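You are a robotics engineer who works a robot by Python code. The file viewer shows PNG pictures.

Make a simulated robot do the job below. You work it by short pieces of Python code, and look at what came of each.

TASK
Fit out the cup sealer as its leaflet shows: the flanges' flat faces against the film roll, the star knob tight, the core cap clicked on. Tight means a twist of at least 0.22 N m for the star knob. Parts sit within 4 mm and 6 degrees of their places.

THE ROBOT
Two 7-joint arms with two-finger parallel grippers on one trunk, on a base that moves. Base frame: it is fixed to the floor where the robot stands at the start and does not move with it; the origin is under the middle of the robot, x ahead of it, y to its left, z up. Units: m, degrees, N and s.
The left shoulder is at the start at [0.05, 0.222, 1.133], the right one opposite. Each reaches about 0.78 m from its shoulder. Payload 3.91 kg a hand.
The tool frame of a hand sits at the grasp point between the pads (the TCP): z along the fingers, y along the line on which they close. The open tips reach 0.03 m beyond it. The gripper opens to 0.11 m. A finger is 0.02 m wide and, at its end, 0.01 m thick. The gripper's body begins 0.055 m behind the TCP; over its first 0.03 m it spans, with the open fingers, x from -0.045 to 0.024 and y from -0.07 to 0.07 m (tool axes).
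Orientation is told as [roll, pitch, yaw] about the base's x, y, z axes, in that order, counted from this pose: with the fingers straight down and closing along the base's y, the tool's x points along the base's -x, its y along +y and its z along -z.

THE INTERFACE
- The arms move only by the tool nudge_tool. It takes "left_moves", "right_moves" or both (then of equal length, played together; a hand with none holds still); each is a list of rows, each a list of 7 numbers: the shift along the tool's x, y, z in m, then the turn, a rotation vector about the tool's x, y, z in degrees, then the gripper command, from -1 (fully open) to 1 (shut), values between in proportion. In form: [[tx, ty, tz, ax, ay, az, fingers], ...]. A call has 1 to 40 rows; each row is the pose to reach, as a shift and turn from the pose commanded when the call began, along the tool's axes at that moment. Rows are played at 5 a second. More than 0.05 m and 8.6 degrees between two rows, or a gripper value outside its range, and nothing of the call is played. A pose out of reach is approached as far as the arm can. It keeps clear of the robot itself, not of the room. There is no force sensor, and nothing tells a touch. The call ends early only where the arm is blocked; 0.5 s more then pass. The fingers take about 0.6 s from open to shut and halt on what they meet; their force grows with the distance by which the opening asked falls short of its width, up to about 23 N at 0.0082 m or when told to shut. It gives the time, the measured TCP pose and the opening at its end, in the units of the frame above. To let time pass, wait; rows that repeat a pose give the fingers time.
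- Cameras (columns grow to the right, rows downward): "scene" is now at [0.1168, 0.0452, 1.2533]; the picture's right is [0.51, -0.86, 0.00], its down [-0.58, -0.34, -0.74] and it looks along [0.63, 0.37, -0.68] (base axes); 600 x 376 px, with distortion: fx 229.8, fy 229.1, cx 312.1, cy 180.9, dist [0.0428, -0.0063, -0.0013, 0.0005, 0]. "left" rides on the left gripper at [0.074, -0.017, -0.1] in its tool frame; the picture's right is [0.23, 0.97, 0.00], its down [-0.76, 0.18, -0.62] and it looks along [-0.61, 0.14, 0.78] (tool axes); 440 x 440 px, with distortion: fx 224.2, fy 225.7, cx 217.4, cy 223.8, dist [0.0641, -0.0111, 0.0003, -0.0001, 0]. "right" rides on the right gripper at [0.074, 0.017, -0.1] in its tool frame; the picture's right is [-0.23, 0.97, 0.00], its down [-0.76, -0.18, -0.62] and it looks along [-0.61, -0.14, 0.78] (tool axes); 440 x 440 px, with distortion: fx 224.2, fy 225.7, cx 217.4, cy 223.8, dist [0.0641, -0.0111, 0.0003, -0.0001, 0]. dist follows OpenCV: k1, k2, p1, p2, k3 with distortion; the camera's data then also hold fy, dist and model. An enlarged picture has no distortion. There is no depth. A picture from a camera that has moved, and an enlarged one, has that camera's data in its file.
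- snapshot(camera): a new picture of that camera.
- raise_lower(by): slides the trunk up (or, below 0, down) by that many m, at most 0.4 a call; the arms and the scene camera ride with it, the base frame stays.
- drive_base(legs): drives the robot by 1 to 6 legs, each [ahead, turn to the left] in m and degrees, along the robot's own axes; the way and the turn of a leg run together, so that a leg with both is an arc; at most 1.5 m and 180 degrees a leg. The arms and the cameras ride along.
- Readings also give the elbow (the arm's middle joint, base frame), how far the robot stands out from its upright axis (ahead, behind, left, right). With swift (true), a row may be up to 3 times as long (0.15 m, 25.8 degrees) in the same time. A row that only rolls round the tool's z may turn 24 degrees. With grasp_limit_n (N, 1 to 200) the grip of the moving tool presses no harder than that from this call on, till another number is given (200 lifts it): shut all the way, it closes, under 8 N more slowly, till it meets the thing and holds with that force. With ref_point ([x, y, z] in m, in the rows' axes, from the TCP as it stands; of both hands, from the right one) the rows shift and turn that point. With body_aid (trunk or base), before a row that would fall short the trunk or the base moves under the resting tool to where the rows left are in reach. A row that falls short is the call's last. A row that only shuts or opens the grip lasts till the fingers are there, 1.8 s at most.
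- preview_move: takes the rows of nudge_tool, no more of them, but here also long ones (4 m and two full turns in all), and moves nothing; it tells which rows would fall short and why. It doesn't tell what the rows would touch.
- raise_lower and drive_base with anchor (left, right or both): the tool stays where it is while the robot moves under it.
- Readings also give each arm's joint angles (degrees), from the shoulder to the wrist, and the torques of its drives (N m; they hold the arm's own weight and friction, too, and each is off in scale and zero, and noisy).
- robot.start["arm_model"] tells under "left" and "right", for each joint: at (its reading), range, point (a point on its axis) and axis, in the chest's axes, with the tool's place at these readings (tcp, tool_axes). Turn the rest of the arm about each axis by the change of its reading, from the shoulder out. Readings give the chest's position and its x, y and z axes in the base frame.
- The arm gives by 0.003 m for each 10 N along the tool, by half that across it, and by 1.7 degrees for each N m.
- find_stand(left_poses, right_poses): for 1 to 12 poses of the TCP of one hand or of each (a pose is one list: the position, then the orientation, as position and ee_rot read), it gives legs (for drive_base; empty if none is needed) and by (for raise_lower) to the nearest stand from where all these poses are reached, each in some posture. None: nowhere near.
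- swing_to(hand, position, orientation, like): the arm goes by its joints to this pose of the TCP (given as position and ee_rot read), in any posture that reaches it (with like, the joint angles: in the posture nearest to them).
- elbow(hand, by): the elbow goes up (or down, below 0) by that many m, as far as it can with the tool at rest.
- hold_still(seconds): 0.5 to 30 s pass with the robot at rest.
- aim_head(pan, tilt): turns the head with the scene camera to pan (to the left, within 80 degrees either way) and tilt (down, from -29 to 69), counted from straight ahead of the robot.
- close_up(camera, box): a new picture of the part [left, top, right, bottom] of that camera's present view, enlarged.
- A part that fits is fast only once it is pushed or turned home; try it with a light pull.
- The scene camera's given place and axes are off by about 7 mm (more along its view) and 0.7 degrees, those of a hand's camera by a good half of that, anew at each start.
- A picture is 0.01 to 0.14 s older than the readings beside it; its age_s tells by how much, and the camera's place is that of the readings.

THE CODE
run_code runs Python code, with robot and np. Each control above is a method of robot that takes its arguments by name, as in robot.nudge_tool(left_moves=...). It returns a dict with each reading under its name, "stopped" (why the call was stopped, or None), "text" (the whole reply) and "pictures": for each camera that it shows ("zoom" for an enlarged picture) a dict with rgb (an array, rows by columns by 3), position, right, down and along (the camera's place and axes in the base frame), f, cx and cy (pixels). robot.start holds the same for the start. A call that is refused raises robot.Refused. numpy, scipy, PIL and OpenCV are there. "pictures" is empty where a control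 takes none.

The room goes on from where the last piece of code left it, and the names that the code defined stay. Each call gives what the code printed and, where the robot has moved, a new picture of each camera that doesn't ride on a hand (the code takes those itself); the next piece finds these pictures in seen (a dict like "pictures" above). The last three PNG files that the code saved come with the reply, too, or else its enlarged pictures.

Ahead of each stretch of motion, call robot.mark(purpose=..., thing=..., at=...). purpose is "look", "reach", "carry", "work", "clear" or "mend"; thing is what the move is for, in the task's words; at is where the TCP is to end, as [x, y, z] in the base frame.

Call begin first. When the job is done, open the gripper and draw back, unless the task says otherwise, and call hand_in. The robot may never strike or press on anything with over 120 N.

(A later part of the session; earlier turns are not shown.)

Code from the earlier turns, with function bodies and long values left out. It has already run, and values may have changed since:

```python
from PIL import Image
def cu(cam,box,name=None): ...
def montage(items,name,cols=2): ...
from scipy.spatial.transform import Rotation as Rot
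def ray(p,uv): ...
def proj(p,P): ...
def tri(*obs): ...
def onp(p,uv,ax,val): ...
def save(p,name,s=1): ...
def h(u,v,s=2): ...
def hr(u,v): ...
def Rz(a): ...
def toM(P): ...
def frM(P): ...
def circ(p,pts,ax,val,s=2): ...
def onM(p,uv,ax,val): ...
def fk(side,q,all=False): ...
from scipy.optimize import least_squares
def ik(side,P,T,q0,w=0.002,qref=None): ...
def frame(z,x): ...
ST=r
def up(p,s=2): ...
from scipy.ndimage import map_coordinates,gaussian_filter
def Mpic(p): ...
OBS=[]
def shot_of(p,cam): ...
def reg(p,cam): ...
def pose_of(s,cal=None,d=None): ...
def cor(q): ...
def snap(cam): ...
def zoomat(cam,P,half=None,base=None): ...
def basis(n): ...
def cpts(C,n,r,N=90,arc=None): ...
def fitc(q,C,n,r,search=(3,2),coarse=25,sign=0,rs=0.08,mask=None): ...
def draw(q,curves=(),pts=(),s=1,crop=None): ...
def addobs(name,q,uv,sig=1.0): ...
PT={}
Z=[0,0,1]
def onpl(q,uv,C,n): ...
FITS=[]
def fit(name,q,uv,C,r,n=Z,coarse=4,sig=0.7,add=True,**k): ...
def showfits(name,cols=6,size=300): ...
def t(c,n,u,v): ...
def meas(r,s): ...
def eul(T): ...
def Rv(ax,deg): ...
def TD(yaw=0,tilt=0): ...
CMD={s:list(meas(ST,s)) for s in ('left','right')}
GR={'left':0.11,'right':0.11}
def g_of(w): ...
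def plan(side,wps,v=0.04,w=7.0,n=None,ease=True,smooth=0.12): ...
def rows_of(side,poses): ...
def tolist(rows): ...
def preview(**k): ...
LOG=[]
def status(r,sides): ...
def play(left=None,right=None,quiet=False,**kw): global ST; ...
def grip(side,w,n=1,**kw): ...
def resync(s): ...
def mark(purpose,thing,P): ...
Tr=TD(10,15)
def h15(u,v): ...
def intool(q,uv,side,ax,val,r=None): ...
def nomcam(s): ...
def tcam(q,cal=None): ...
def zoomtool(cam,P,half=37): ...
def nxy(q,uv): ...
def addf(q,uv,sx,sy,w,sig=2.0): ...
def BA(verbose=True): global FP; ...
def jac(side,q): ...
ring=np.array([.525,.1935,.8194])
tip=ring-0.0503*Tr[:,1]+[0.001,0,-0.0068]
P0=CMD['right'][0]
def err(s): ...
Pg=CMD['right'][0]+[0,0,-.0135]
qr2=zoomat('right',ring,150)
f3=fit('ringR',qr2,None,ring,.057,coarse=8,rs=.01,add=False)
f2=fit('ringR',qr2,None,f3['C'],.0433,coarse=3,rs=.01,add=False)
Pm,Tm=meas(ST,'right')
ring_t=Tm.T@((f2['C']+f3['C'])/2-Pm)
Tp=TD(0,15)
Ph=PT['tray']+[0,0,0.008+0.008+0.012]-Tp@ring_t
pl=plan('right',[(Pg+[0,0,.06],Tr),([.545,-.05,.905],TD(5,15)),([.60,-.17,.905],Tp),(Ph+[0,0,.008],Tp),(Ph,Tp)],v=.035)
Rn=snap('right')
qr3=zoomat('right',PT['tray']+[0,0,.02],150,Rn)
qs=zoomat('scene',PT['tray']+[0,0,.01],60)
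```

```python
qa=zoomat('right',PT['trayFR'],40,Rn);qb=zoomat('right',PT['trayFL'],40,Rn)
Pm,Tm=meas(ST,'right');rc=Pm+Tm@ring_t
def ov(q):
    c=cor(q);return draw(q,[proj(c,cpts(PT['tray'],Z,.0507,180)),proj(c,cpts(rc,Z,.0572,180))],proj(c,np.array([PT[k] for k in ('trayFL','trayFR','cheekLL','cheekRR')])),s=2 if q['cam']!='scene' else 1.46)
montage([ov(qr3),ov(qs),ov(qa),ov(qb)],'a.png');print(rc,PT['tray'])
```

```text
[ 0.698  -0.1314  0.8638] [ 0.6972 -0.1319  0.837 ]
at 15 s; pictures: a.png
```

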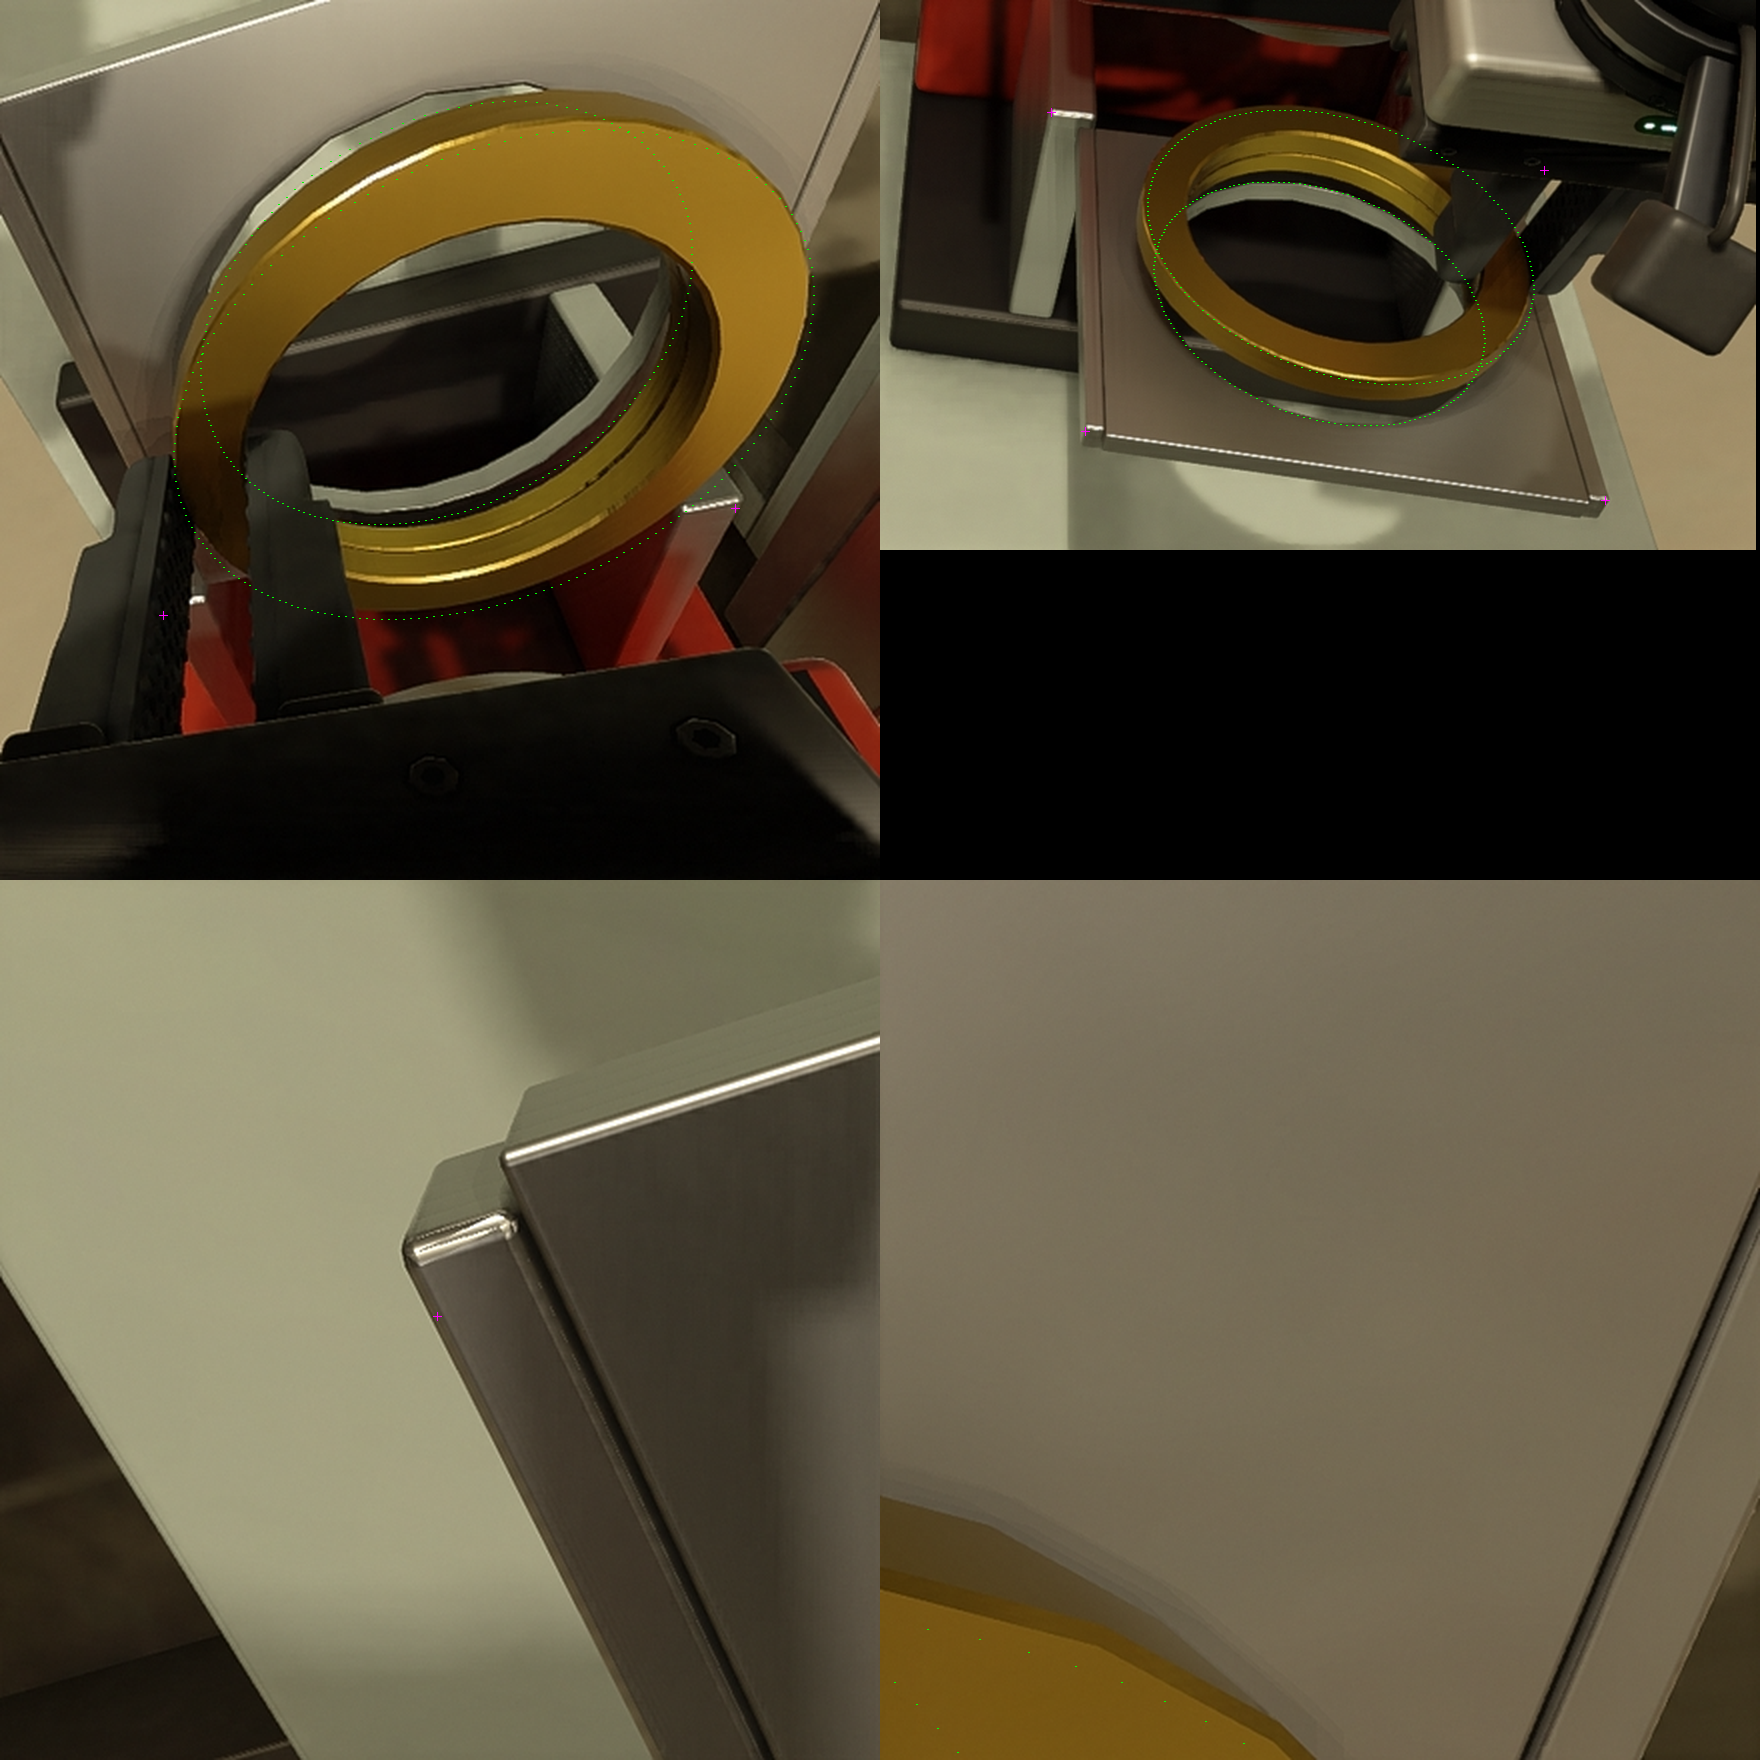

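```python
addobs('trayFR',qa,h(407,1257-880),4);addobs('cheekLL',qr3,h(739,498),1.5)
addobs('trayFR',qs,h(1606-880,499,1.46),1.5);addobs('cheekLL',qs,h(1053-880,113,1.46),1.5);addobs('trayFL',qs,h(1085-880,429,1.46),1.5)
BA(False)
m=lambda E:((E[:,1]<115)&(E[:,0]<272)&(E[:,0]>115))|((E[:,1]>190)&(E[:,0]>170)&(E[:,0]<315))
fit('tray',qr3,None,PT['tray'],.0507,coarse=0,search=(3,2),mask=m,sig=1.2)
m=lambda E:((E[:,1]<165)&(E[:,0]>215)&(E[:,0]<375))|((E[:,1]>255)&(E[:,0]>240)&(E[:,0]<395))
fit('tray',qs,None,PT['tray'],.0507,coarse=0,search=(3,2),mask=m,sig=1.2)
fit('ringH1',qr3,None,rc,.0572,coarse=6,rs=.005,sig=1.);fit('ringH1',qs,None,rc,.0572,coarse=5,rs=.005,sig=1.)
BA(['tray','ringH1','trayFL','trayFR','cheekLL','cheekRR','pinL','pinR','rollerR']);showfits('a.png',size=440)
```

```text
rms 0.43 0.82 shot rms 0.33 finger [0.0097 0.0009 0.0295] outliers []
rms 0.43 0.83 shot rms 0.37 finger [0.0097 0.0009 0.0295] outliers []
scene [ 0.7  0.5 13.3] [-0.16  0.13 -0.22] sd [1.1 1.6 1.2] [0.16 0.12 0.11]
left [-0.3  1.9 10.5] [-0.03 -0.07 -0.01] sd [0.4 0.7 0.9] [0.13 0.12 0.08]
right [ 3.3 -0.9  0.8] [ 0.21 -0.18  0.23] sd [0.3 0.7 1. ] [0.13 0.11 0.09]
tray [ 0.6965 -0.1324  0.835 ] [1.3 0.7 1.6]
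ringH1 [ 0.6993 -0.1309  0.8614] [1.5 0.7 1.7]
trayFL [ 0.6312 -0.0594  0.8332] [1.2 0.8 1.6]
trayFR [ 0.6327 -0.2062  0.8342] [1.1 0.9 1.9]
cheekLL [ 0.7648 -0.0481  0.8378] [1.3 0.7 1.5]
cheekRR [ 0.7656 -0.2154  0.8384] [2.7 1.6 2.8]
pinL [ 0.7525 -0.0188  0.9143] [2.8 0.8 2.5]
pinR [ 0.7539 -0.2453  0.9141] [4.3 2.4 3.2]
rollerR [0.6638 0.0652 0.9387] [1.1 0.5 1.4]
at 15 s; pictures: a.png
```

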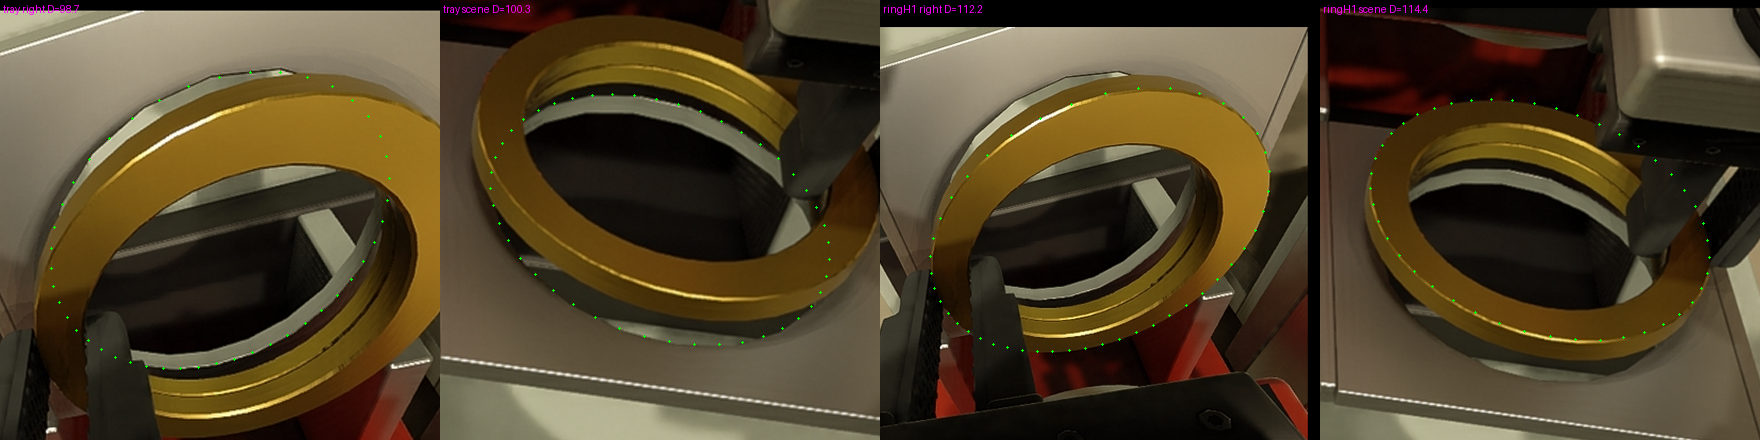

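```python
def edges(q,p,X,s,sign=0,mask=None):
    img=q.get('_g')
    if img is None: img=q['_g']=gaussian_filter(np.sqrt(q['rgb'].astype(float)),(0.8,0.8,0))
    H,W=img.shape[:2]
    samp=lambda X:np.stack([map_coordinates(img[...,k],[X[...,1],X[...,0]],order=1,mode='nearest') for k in range(3)],-1)
    T=np.gradient(X,axis=0);Nn=np.c_[T[:,1],-T[:,0]];Nn/=np.linalg.norm(Nn,axis=1)[:,None]
    t=np.arange(-s,s+.01,.125);Y=X[:,None]+t[None,:,None]*Nn[:,None]
    g=np.linalg.norm(samp(Y+.7*Nn[:,None])-samp(Y-.7*Nn[:,None]),axis=-1);k=g.argmax(1);E=Y[np.arange(len(X)),k];w=g.max(1)
    ok=(k>0)&(k<len(t)-1)&(E[:,0]>1)&(E[:,0]<W-2)&(E[:,1]>1)&(E[:,1]<H-2)&(w>0.25*np.median(w))
    if mask is not None: ok&=mask(E)
    return E,Nn,ok
def jfit(qs,model,x0,prior,search=(3,2,1.5),cams=None,masks=None):
    """model(x,p)-> list of 3D polylines; x in mm / deg"""
    x=np.array(x0,float);x0=x.copy();ps=cams or [cor(q) for q in qs];masks=masks or [None]*len(qs)
    for s in search:
        D=[[edges(q,p,proj(p,c),s,mask=m) for c in model(x,p)] for q,p,m in zip(qs,ps,masks)]
        def f(x): return np.concatenate([((proj(p,c)-E)*Nn).sum(1)[ok] for p,d in zip(ps,D) for c,(E,Nn,ok) in zip(model(x,p),d)]+[(x-x0)/np.array(prior)*.5])
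        r=least_squares(f,x,loss='cauchy',f_scale=.5,jac='3-point');x=r.x
    return x,np.median(np.abs(r.fun))
def ringm(x,p):
    n=np.array([np.radians(x[3]),np.radians(x[4]),1]);n/=np.linalg.norm(n);C=x[:3]*1e-3
    return [cpts(C,n,x[5]*1e-3),cpts(C-n*.0005,n,x[6]*1e-3)]
x,e=jfit([qr3,qs],ringm,[*PT['ringH1']*1e3,0,0,57.3,43.4],[5,5,5,3,3,.5,.5]);print(x,e)
hm=lambda x,p:[cpts(x[:3]*1e-3,Z,x[3]*1e-3,180)]
m1=lambda E:((E[:,1]<115)&(E[:,0]<272)&(E[:,0]>115))|((E[:,1]>190)&(E[:,0]>170)&(E[:,0]<315))
m2=lambda E:((E[:,1]<165)&(E[:,0]>215)&(E[:,0]<375))|((E[:,1]>255)&(E[:,0]>240)&(E[:,0]<395))
y,e=jfit([qr3,qs],hm,[*PT['tray']*1e3,50.3],[5,5,5,.5],masks=[m1,m2]);print(y,e)
montage([draw(q,[proj(cor(q),c) for c in ringm(x,0)+hm(y,0)],s=s) for q,s in ((qr3,2),(qs,1.46))],'a.png');robot.snapshot(camera='right');
```

```text
[ 699.3896 -130.9021  860.9903    0.0115   -0.0706   57.8679   43.8569] 0.1968683852137897
[ 696.7565 -132.3977  834.3999   50.3374] 0.26770158617686163
at 15 s; pictures: a.png
```

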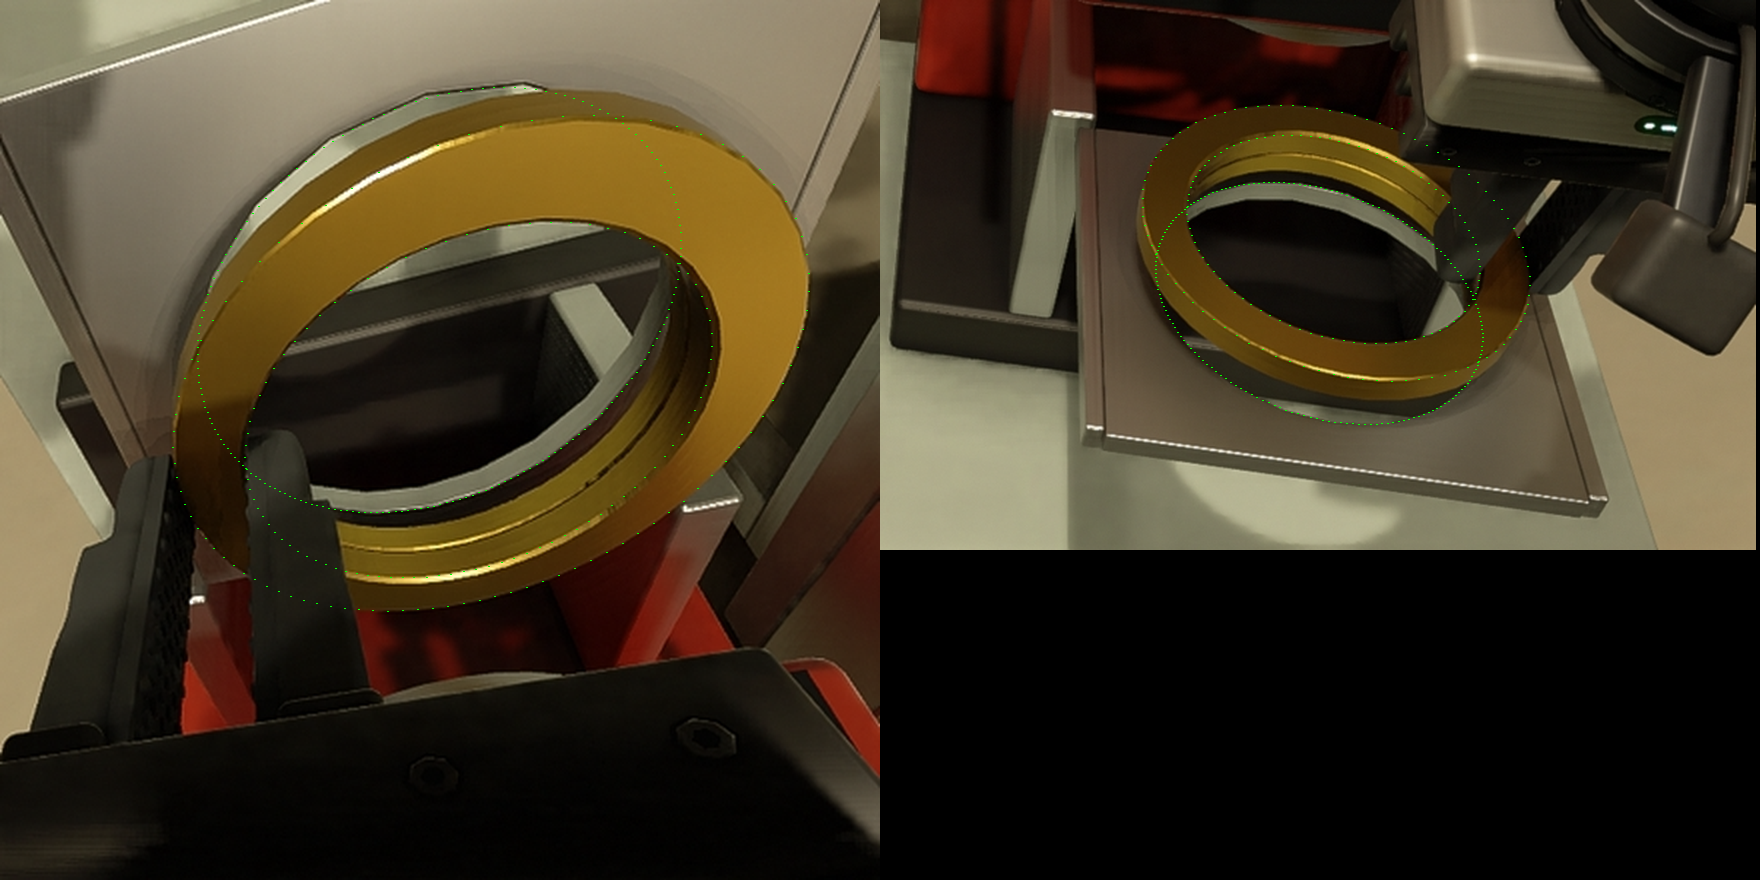

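```python
def wrench(s,i=-1,j=-2):
    q=LOG[i][1][s][2];dt=np.array(LOG[i][1][s][3])-np.array(LOG[j][1][s][3]);W=np.array([1,1,1,1,3,3,8.]);J=jac(s,q)
    return -np.linalg.lstsq(J.T*W[:,None],dt*W,rcond=None)[0]
P0=CMD['right'][0];d=(y[:3]-x[:3])*1e-3
Pd=P0+[d[0],d[1],-.0165]
mark('carry','ring',Pd)
r=play(right=plan('right',[(P0+[d[0],d[1],-.005],Tp),(Pd,Tp)],v=.006,smooth=.05));print(wrench('right').round(2))
qr3=zoomat('right',PT['tray']+[0,0,.01],150);qs=zoomat('scene',PT['tray']+[0,0,.01],60)
x2,e=jfit([qr3,qs],ringm,[y[0],y[1],x[2]-16.5,0,0,57.8,43.8],[5,5,5,3,3,.2,.2],search=(6,3,2,1.5));print(x2,e)
montage([draw(q,[proj(cor(q),c) for c in ringm(x2,0)],s=s) for q,s in ((qr3,2),(qs,1.46))],'a.png')
```

```text
right at [ 0.6909 -0.1824  0.8697] err mm [ 0.   0.1 -0.4] deg [ 0.  -0.1  0.1] w 0.0147 
  q [99.7, 35.2, -119.4, 92.9, 82.8, -57.8, 61.0] tau [15.03, -1.32, 7.18, -0.68, -0.21, 0.31, 0.03] elbow [ 0.47 -0.39  1.17]
t 16.6 stopped None chest z 1.1337
[ 1.48 -0.35 -1.2   0.08  0.3   0.14]
[ 696.9559 -133.4098  846.2793   -0.43      0.0072   57.5943   43.9743] 0.35616303399728333
at 17 s; pictures: scene, a.png
```

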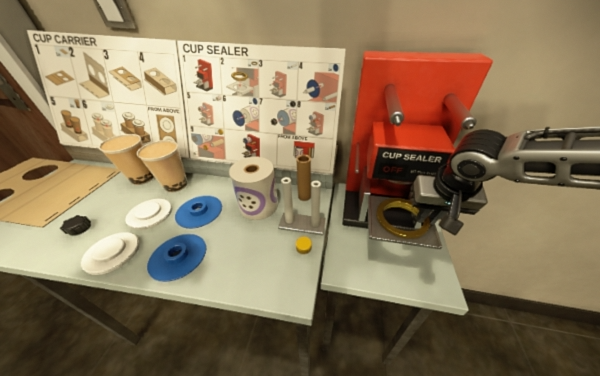

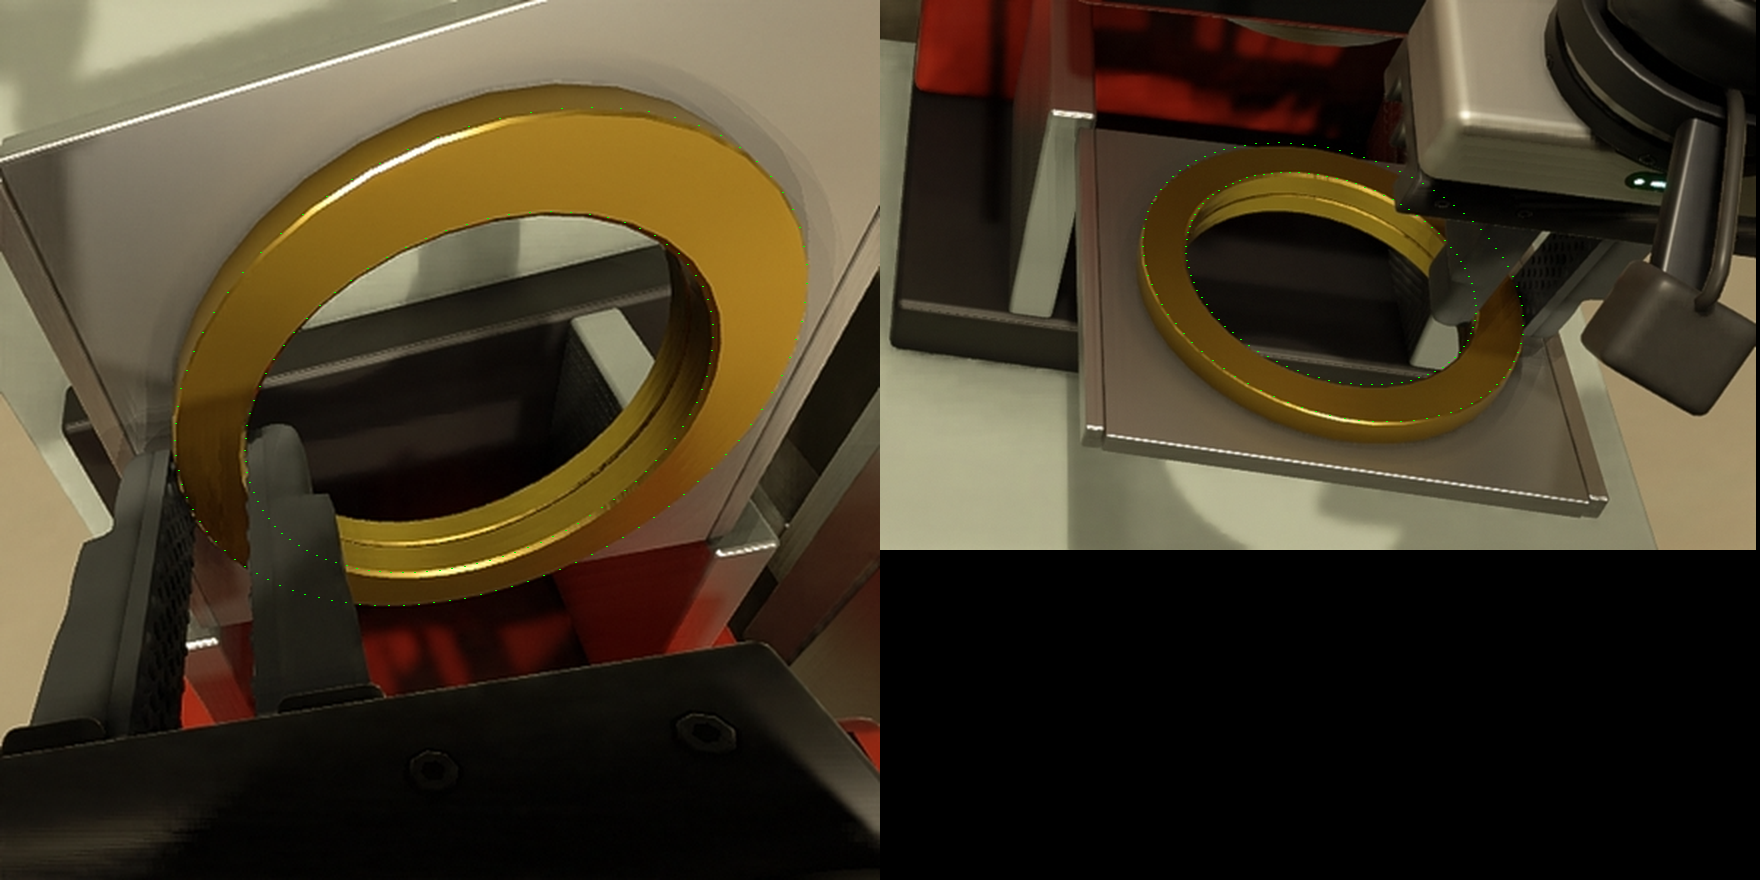

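```python
Pd=CMD['right'][0]+[0,0,-.002]
mark('carry','ring',Pd)
r=play(right=[(Pd,Tp,0.0),(Pd,Tp,0.0),(Pd,Tp,0.03),(Pd,Tp,0.03)])
qs=zoomat('scene',PT['tray']+[0,0,.01],60);qr3=zoomat('right',PT['tray']+[0,0,.01],150)
x2,e=jfit([qr3,qs],ringm,[y[0],y[1],843,0,0,57.8,43.8],[5,5,5,3,3,.2,.2],search=(6,3,2,1.5));print(x2,e)
ql=zoomat('scene',[.83,.125,.90],25)
montage([draw(q,[proj(cor(q),c) for c in ringm(x2,0)],s=s) for q,s in ((qr3,2),(qs,1.46))]+[up(ql,1.46)],'a.png')
def FW(roll,side=None):
    # fingers along +u; roll 0: camera below, 90: camera on the right (-v), -90: on the left, 180: above
    return Rv([1,0,0],-roll)@frame([1,0,0],[0,0,-1])
print(FW(90)[:,0])
def simpath(side,poses,q0=None,chest=None,show=4):
    q=np.array(q0 if q0 is not None else ST[side+'_joint angles'],float);ch=np.array([.1675,-.007,chest or ST['chest position'][2]]);out=[]
    for i,(P,T,w) in enumerate(poses):
        q,e,er=ik(side,P-ch,T,q,w=0.003);out.append(q)
        if show and (i%show==0 or i==len(poses)-1 or e>.002):print(i,P.round(3),q.round(0),round(e*1e3,1),round(er,1),(fk(side,q,True)[2][3]+ch).round(2))
    return out
rR=PT['rollerR'];Tk=TD(45)
pl=plan('right',[(Pd+[-.005,0,.035],Tp,.03),([.60,-.10,.96],TD(15,8),.045),([.60,0,1.0],TD(35,2)),(rR+[0,0,.06],Tk),(rR+[0,0,.005],Tk),(rR+[0,0,.11],Tk),([.58,-.1,1.03],Rv([0,1,0],-45)@TD(70)),([.61,-.245,.914],FW(90)),([.76,-.245,.914],FW(90))],v=.04)
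print(len(pl));simpath('right',pl);preview(right=pl[:40]);
```

```text
right at [ 0.6913 -0.1832  0.8676] err mm [ 0.4 -0.6 -0.5] deg [ 0.1 -0.4  0.1] w 0.0298 
  q [99.4, 35.1, -119.5, 92.7, 82.6, -57.6, 61.0] tau [13.34, -0.23, 6.81, -0.32, -0.19, 0.24, -0.1] elbow [ 0.47 -0.38  1.16]
t 17.7 stopped None chest z 1.1337
[ 695.8287 -133.3257  846.0868    0.3583   -0.0187   57.4364   44.6078] 0.30077911141398533
[ 0. -1. -0.]
34
0 [ 0.687 -0.182  0.889] [ 102.   36. -118.   94.   85.  -60.   60.] 0.0 0.0 [ 0.47 -0.39  1.18]
4 [ 0.612 -0.089  0.961] [ 109.   28. -111.  104.   98.  -71.   55.] 0.0 0.0 [ 0.48 -0.35  1.22]
8 [0.631 0.027 0.992] [ 106.    5. -103.   77.  108.  -82.   30.] 0.0 0.0 [ 0.51 -0.24  1.21]
12 [0.663 0.063 1.   ] [ 104.   -6. -102.   57.  109.  -86.   15.] 0.0 0.0 [ 0.5  -0.18  1.2 ]
16 [0.635 0.008 1.042] [ 115.    9. -103.   88.   99.  -81.   23.] 0.0 0.0 [ 0.49 -0.26  1.25]
20 [ 0.594 -0.079  1.03 ] [ 122.   27. -112.  126.   69.  -76.   37.] 0.0 0.0 [ 0.46 -0.35  1.27]
24 [ 0.593 -0.161  0.981] [ 115.   36. -134.  142.   19.  -86.   46.] 0.0 0.0 [ 0.45 -0.39  1.23]
28 [ 0.626 -0.231  0.925] [  96.   47. -146.  128.  -29.  -90.   43.] 0.0 0.0 [ 0.43 -0.44  1.14]
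32 [ 0.746 -0.245  0.914] [  94.   39. -142.  101.  -28.  -74.   52.] 0.0 0.0 [ 0.46 -0.41  1.13]
33 [ 0.76  -0.245  0.914] [  93.   37. -141.   98.  -27.  -72.   53.] 0.0 0.0 [ 0.46 -0.4   1.13]
every row is in reach
at 18 s; pictures: scene, a.png
```

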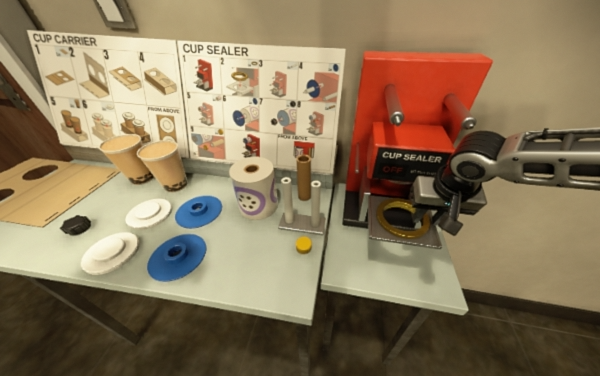

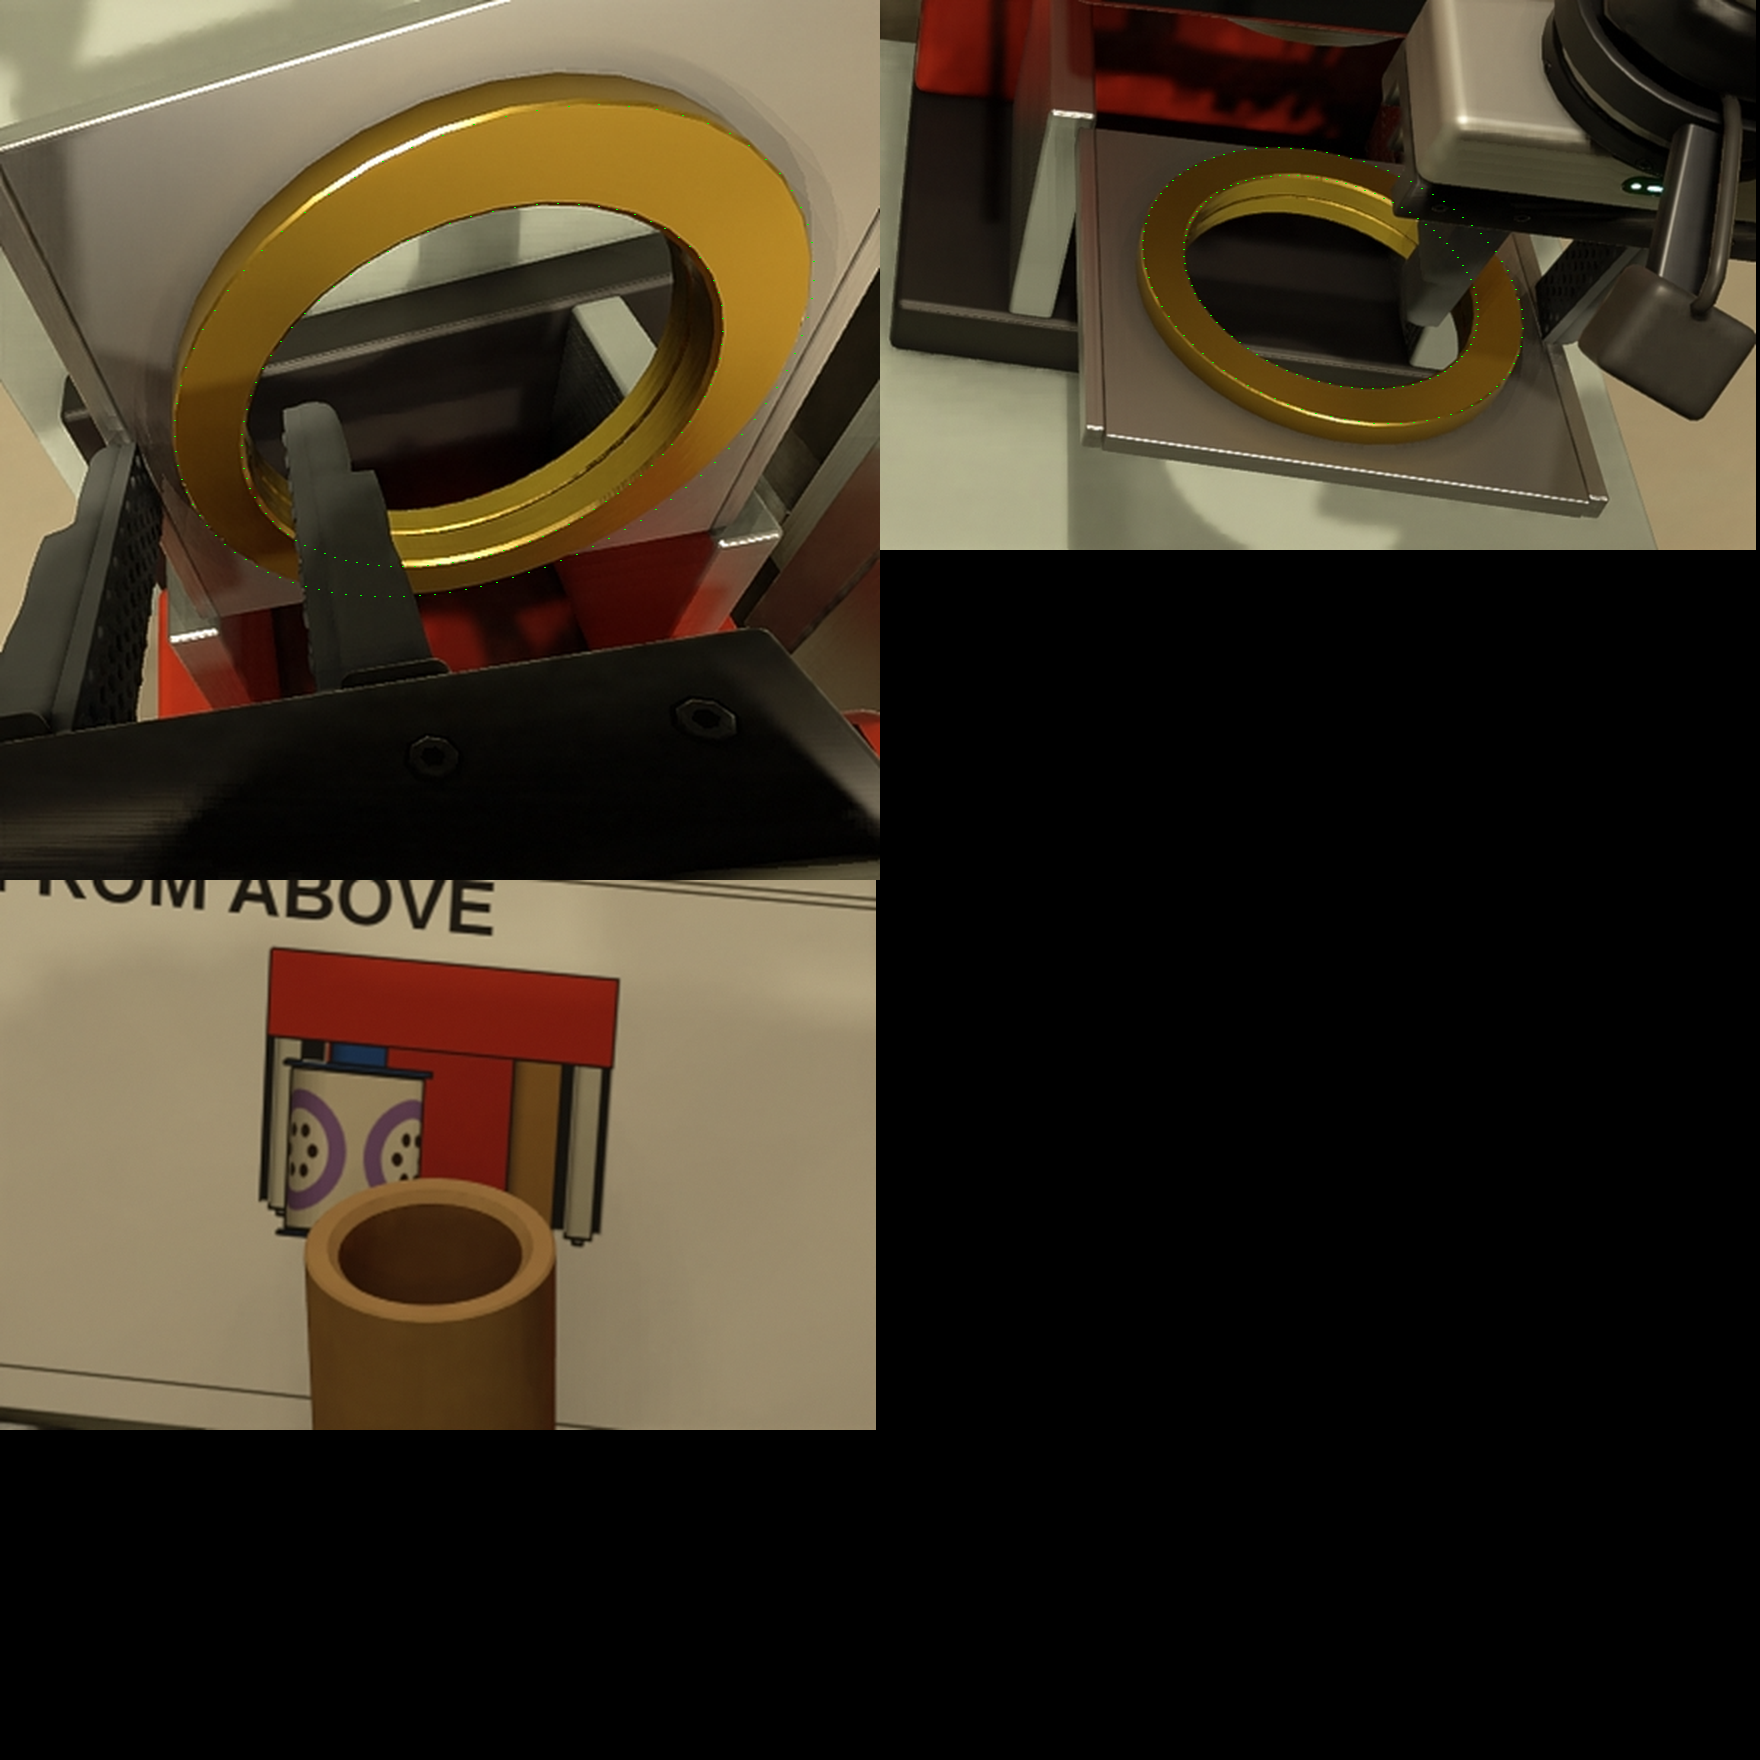

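```python
def boxd(lo,hi):
    lo=np.array(lo);hi=np.array(hi);c=(lo+hi)/2;e=(hi-lo)/2
    def f(X):
        q=np.abs(X-c)-e;return np.linalg.norm(np.maximum(q,0),axis=1)+np.minimum(q.max(1),0)
    return f
def cyld(A,B,r):
    A=np.array(A,float);B=np.array(B,float);L=np.linalg.norm(B-A);a=(B-A)/L
    def f(X):
        t=(X-A)@a;q=np.c_[np.linalg.norm(X-A-np.outer(t,a),axis=1)-r,np.abs(t-L/2)-L/2];return np.linalg.norm(np.maximum(q,0),axis=1)+np.minimum(q.max(1),0)
    return f
def vc(P,r,top=None): return cyld([P[0],P[1],.80],[P[0],P[1],top or P[2]],r)
def hc(P,r,u0=None): return cyld([u0 or P[0],P[1],P[2]],[.893,P[1],P[2]],r)
ENV={'table':boxd([.455,.035,.77],[.83,1.1,.802]),'small':boxd([.57,-.29,.6],[.95,.035,.70]),'tray':boxd([.63,-.207,.824],[.765,-.059,.835]),'ring':cyld([.6965,-.1324,.835],[.6965,-.1324,.844],.058),
'cheeks':boxd([.765,-.216,.7],[.893,-.048,.839]),'box':boxd([.763,-.215,.895],[.893,-.047,.987]),'plate':boxd([.893,-.263,.7],[.96,-.003,1.134]),'leaflet':boxd([.82,.04,.8],[.95,1.1,1.16]),'wall':boxd([.96,-1,0],[1.2,1.5,2]),
'spL':hc(PT['studL'],.0125,.72),'studL':hc(PT['studL'],.005),'spR':hc(PT['studR'],.0125,.762),'studR':hc(PT['studR'],.005),'pinL':hc(PT['pinL'],.004),'pinR':hc(PT['pinR'],.004),
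'rollerL':vc(PT['rollerL'],.01),'rollerR':vc(PT['rollerR'],.01),'core':vc(PT['core'],.018),'roll':vc(PT['roll'],.049),'cap':vc(PT['cap'],.018),'knob':vc(PT['knob'],.026),
'flA':vc(PT['discA'],.056,.806),'flB':vc(PT['discB'],.056,.806),'hubA':vc(PT['discA'],.021,.821),'hubB':vc(PT['discB'],.021,.821)}
Sn=snap('scene')
for k,uv in (('cup1',(158,150)),('cup2',(121,144))):
    P=onpl(Sn,uv,[0,0,.935],Z);print(k,P);ENV[k]=vc(P,.05,.94)
def grid(lo,hi,st=.012):
    return np.stack(np.meshgrid(*[np.linspace(a,b,max(2,int(np.ceil((b-a)/st))+1)) for a,b in zip(lo,hi)]),-1).reshape(-1,3)
def cylp(A,B,r,st=.012,N=12):
    A=np.array(A,float);B=np.array(B,float);n=max(2,int(np.linalg.norm(B-A)/st)+2);return np.concatenate([cpts(A+(B-A)*t,B-A,rr,N) for t in np.linspace(0,1,n) for rr in ((r,) if 0<t<1 else (r,r*.6,r*.2))])
def handpts(side,w):
    sg=-1 if side=='left' else 1
    F=np.r_[grid([-.01,w/2,.01],[.01,w/2+.01,.03],.006),grid([-.011,w/2,-.055],[.011,w/2+.017,.01],.008)]
    return {'fing':np.r_[F,F*[1,-1,1]],'body':np.r_[grid([-.045,-.07,-.085],[.024,.07,-.055]),grid([-.045,-.06,-.115],[.035,.06,-.085])],'wrist':cylp([0,0,-.235],[0,0,-.11],.045,.02),
            'cam':np.r_[grid([.058,sg*.017-.024,-.135],[.1,sg*.017+.024,-.085]),cylp([.04,0,-.13],[.08,sg*.017,-.12],.012)]}
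def clear(side,poses,held=None,skip=(),qs=None,thr=.03,extra=None):
    best={};ch=np.array([.1675,-.007,ST['chest position'][2]]);E=dict(ENV);E.update(extra or {})
    PP=[(CMD[side][0],CMD[side][1],GR[side])]+list(poses)
    for i in range(len(poses)):
      for tt in (.5,1):
        P=PP[i][0]*(1-tt)+PP[i+1][0]*tt;T=Rot.from_matrix([PP[i][1],PP[i+1][1]]).mean([1-tt+1e-9,tt]).as_matrix();w=PP[i+1][2]
        H=handpts(side,w)
        if held is not None:H['held']=held
        H={k:P+X@T.T for k,X in H.items()}
        if qs is not None and tt==1:
            pts=fk(side,qs[i],True)[2]+ch;H['fore']=np.r_[cylp(pts[3],pts[5],.045,.02),cylp(pts[1],pts[3],.06,.03)]
        for k,X in H.items():
            for n,f in E.items():
                if n in skip or (k,n) in skip: continue
                d=f(X).min()
                if d<best.get((k,n),(thr,))[0]:best[k,n]=(d,i)
    print('clearance mm:',sorted([(round(d*1e3),k,n,i) for (k,n),(d,i) in best.items()]))
Pa=rR+[0,0,.05]
pl=plan('right',[(Pd+[-.005,0,.035],Tp,.03),([.60,-.10,.96],TD(15,8),.045),([.60,0,1.0],TD(35,2)),(Pa+[0,0,.012],Tk),(Pa,Tk)],v=.04)
qs_=simpath('right',pl,show=0);clear('right',pl,qs=qs_)
```

```text
cup1 [0.7228 0.4694 0.935 ]
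cup2 [0.73   0.5755 0.935 ]
clearance mm: [(2, 'fing', 'ring', 0), (11, 'fing', 'tray', 0), (24, 'fing', 'rollerR', 11), (29, 'body', 'studL', 7)]
at 18 s; pictures: none, as the robot has not moved
```

```python
mark('reach','roller',Pa)
r=play(right=pl)
Rn=snap('right');q1=zoomat('right',PT['rollerR'],45,Rn);qs=zoomat('scene',PT['tray']+[0,0,.01],60)
c=cor(Rn)
montage([draw(Rn,[proj(c,cpts(PT[k],Z,rr)) for k,rr in (('rollerL',.01),('rollerR',.01),('core',.018),('cap',.016))],s=2),draw(q1,[proj(cor(q1),cpts(PT['rollerR'],Z,.01))],s=2)],'a.png')
```

```text
right at [0.663  0.0638 0.9876] err mm [-0.8 -1.4 -1.1] deg [ 0.   0.1 -0.1] w 0.0445 
  q [102.1, -6.1, -102.0, 56.4, 107.5, -85.8, 15.8] tau [15.59, 1.47, 5.47, -1.22, -0.03, 0.08, -0.04] elbow [ 0.51 -0.18  1.19]
t 20.6 stopped None chest z 1.1337
at 21 s; pictures: scene, a.png
```

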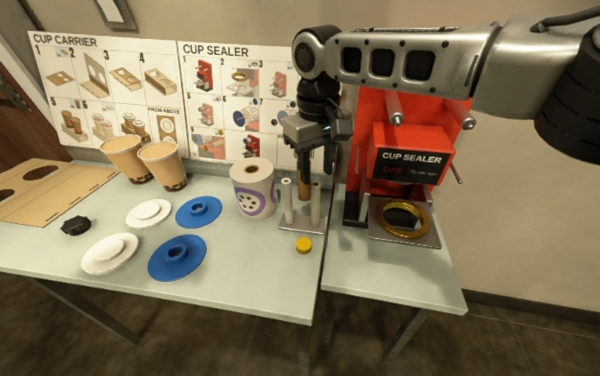

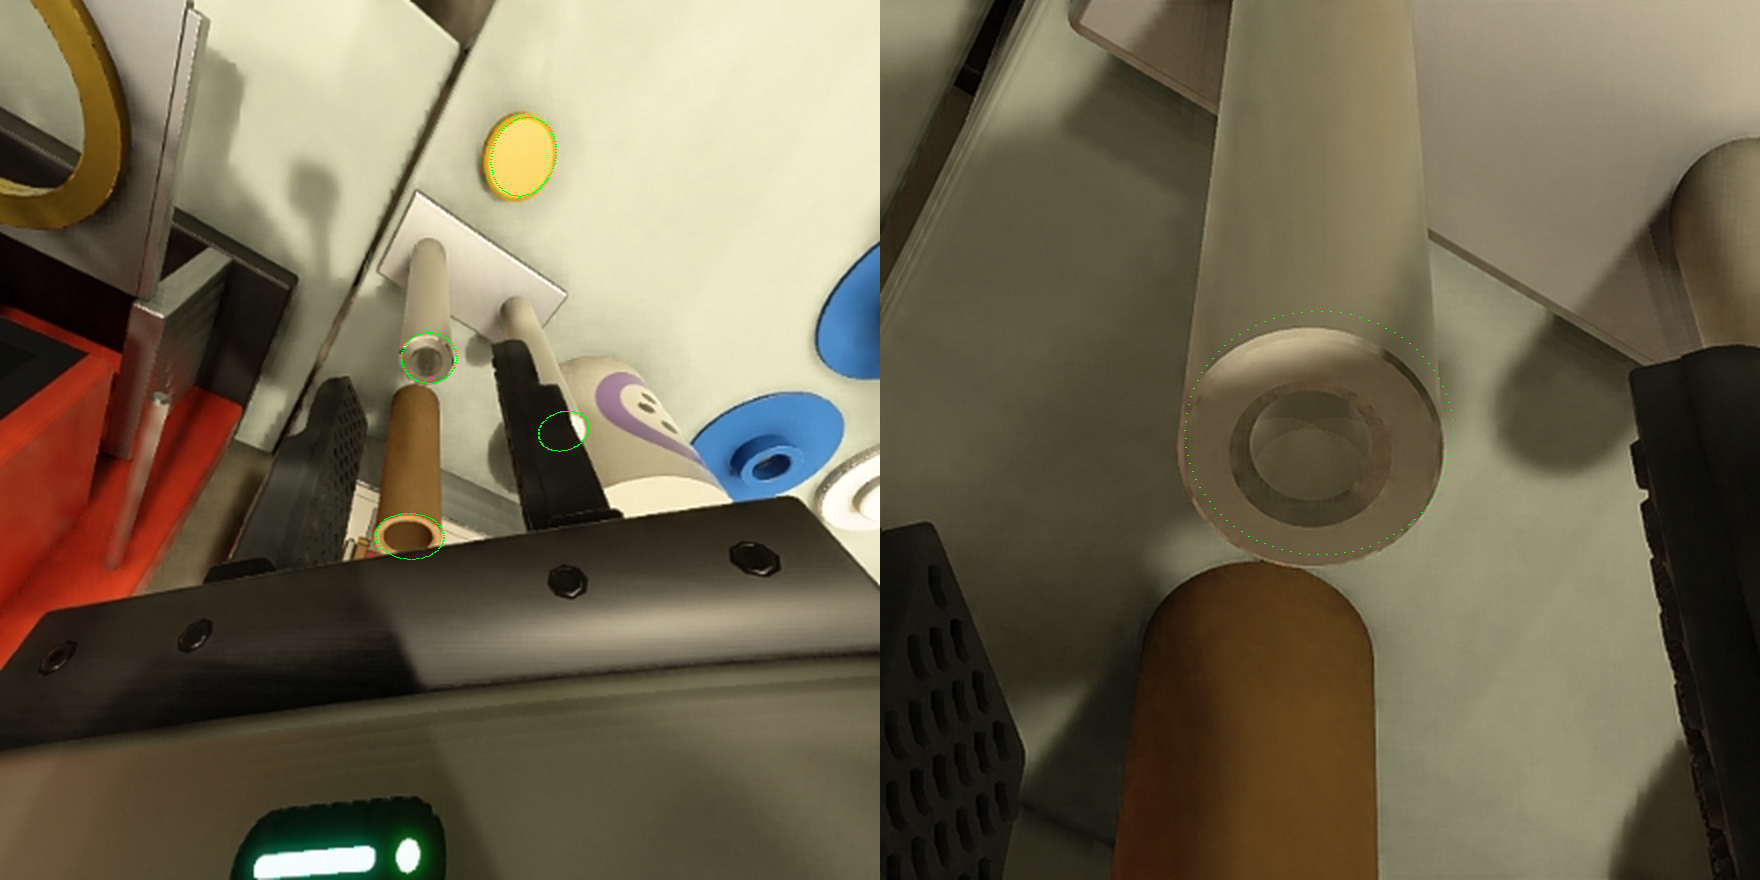

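```python
fit('rollerR',q1,h(1310-880,447),PT['rollerR'],.0099,coarse=3,rs=.01,sig=1.)
q2=zoomat('right',PT['cap'],40,Rn);fit('cap',q2,None,PT['cap'],.0158,coarse=8,rs=.01,sig=1.5)
q3=zoomat('right',PT['pinL']+[.05,0,0],55,Rn);q4=zoomat('right',PT['core'],40,Rn);q5=zoomat('right',PT['trayFL'],40,Rn);q6=zoomat('right',PT['cheekLL'],40,Rn)
s5=zoomat('scene',PT['pinL']+[.05,0,0])
fit('core',q4,None,PT['core'],.0179,coarse=8,rs=.01,sig=1.)
showfits('a.png')
montage([up(q3),up(s5,1.46),up(q5),up(q6)],'b.png')
```

```text
at 21 s; pictures: a.png, b.png
```

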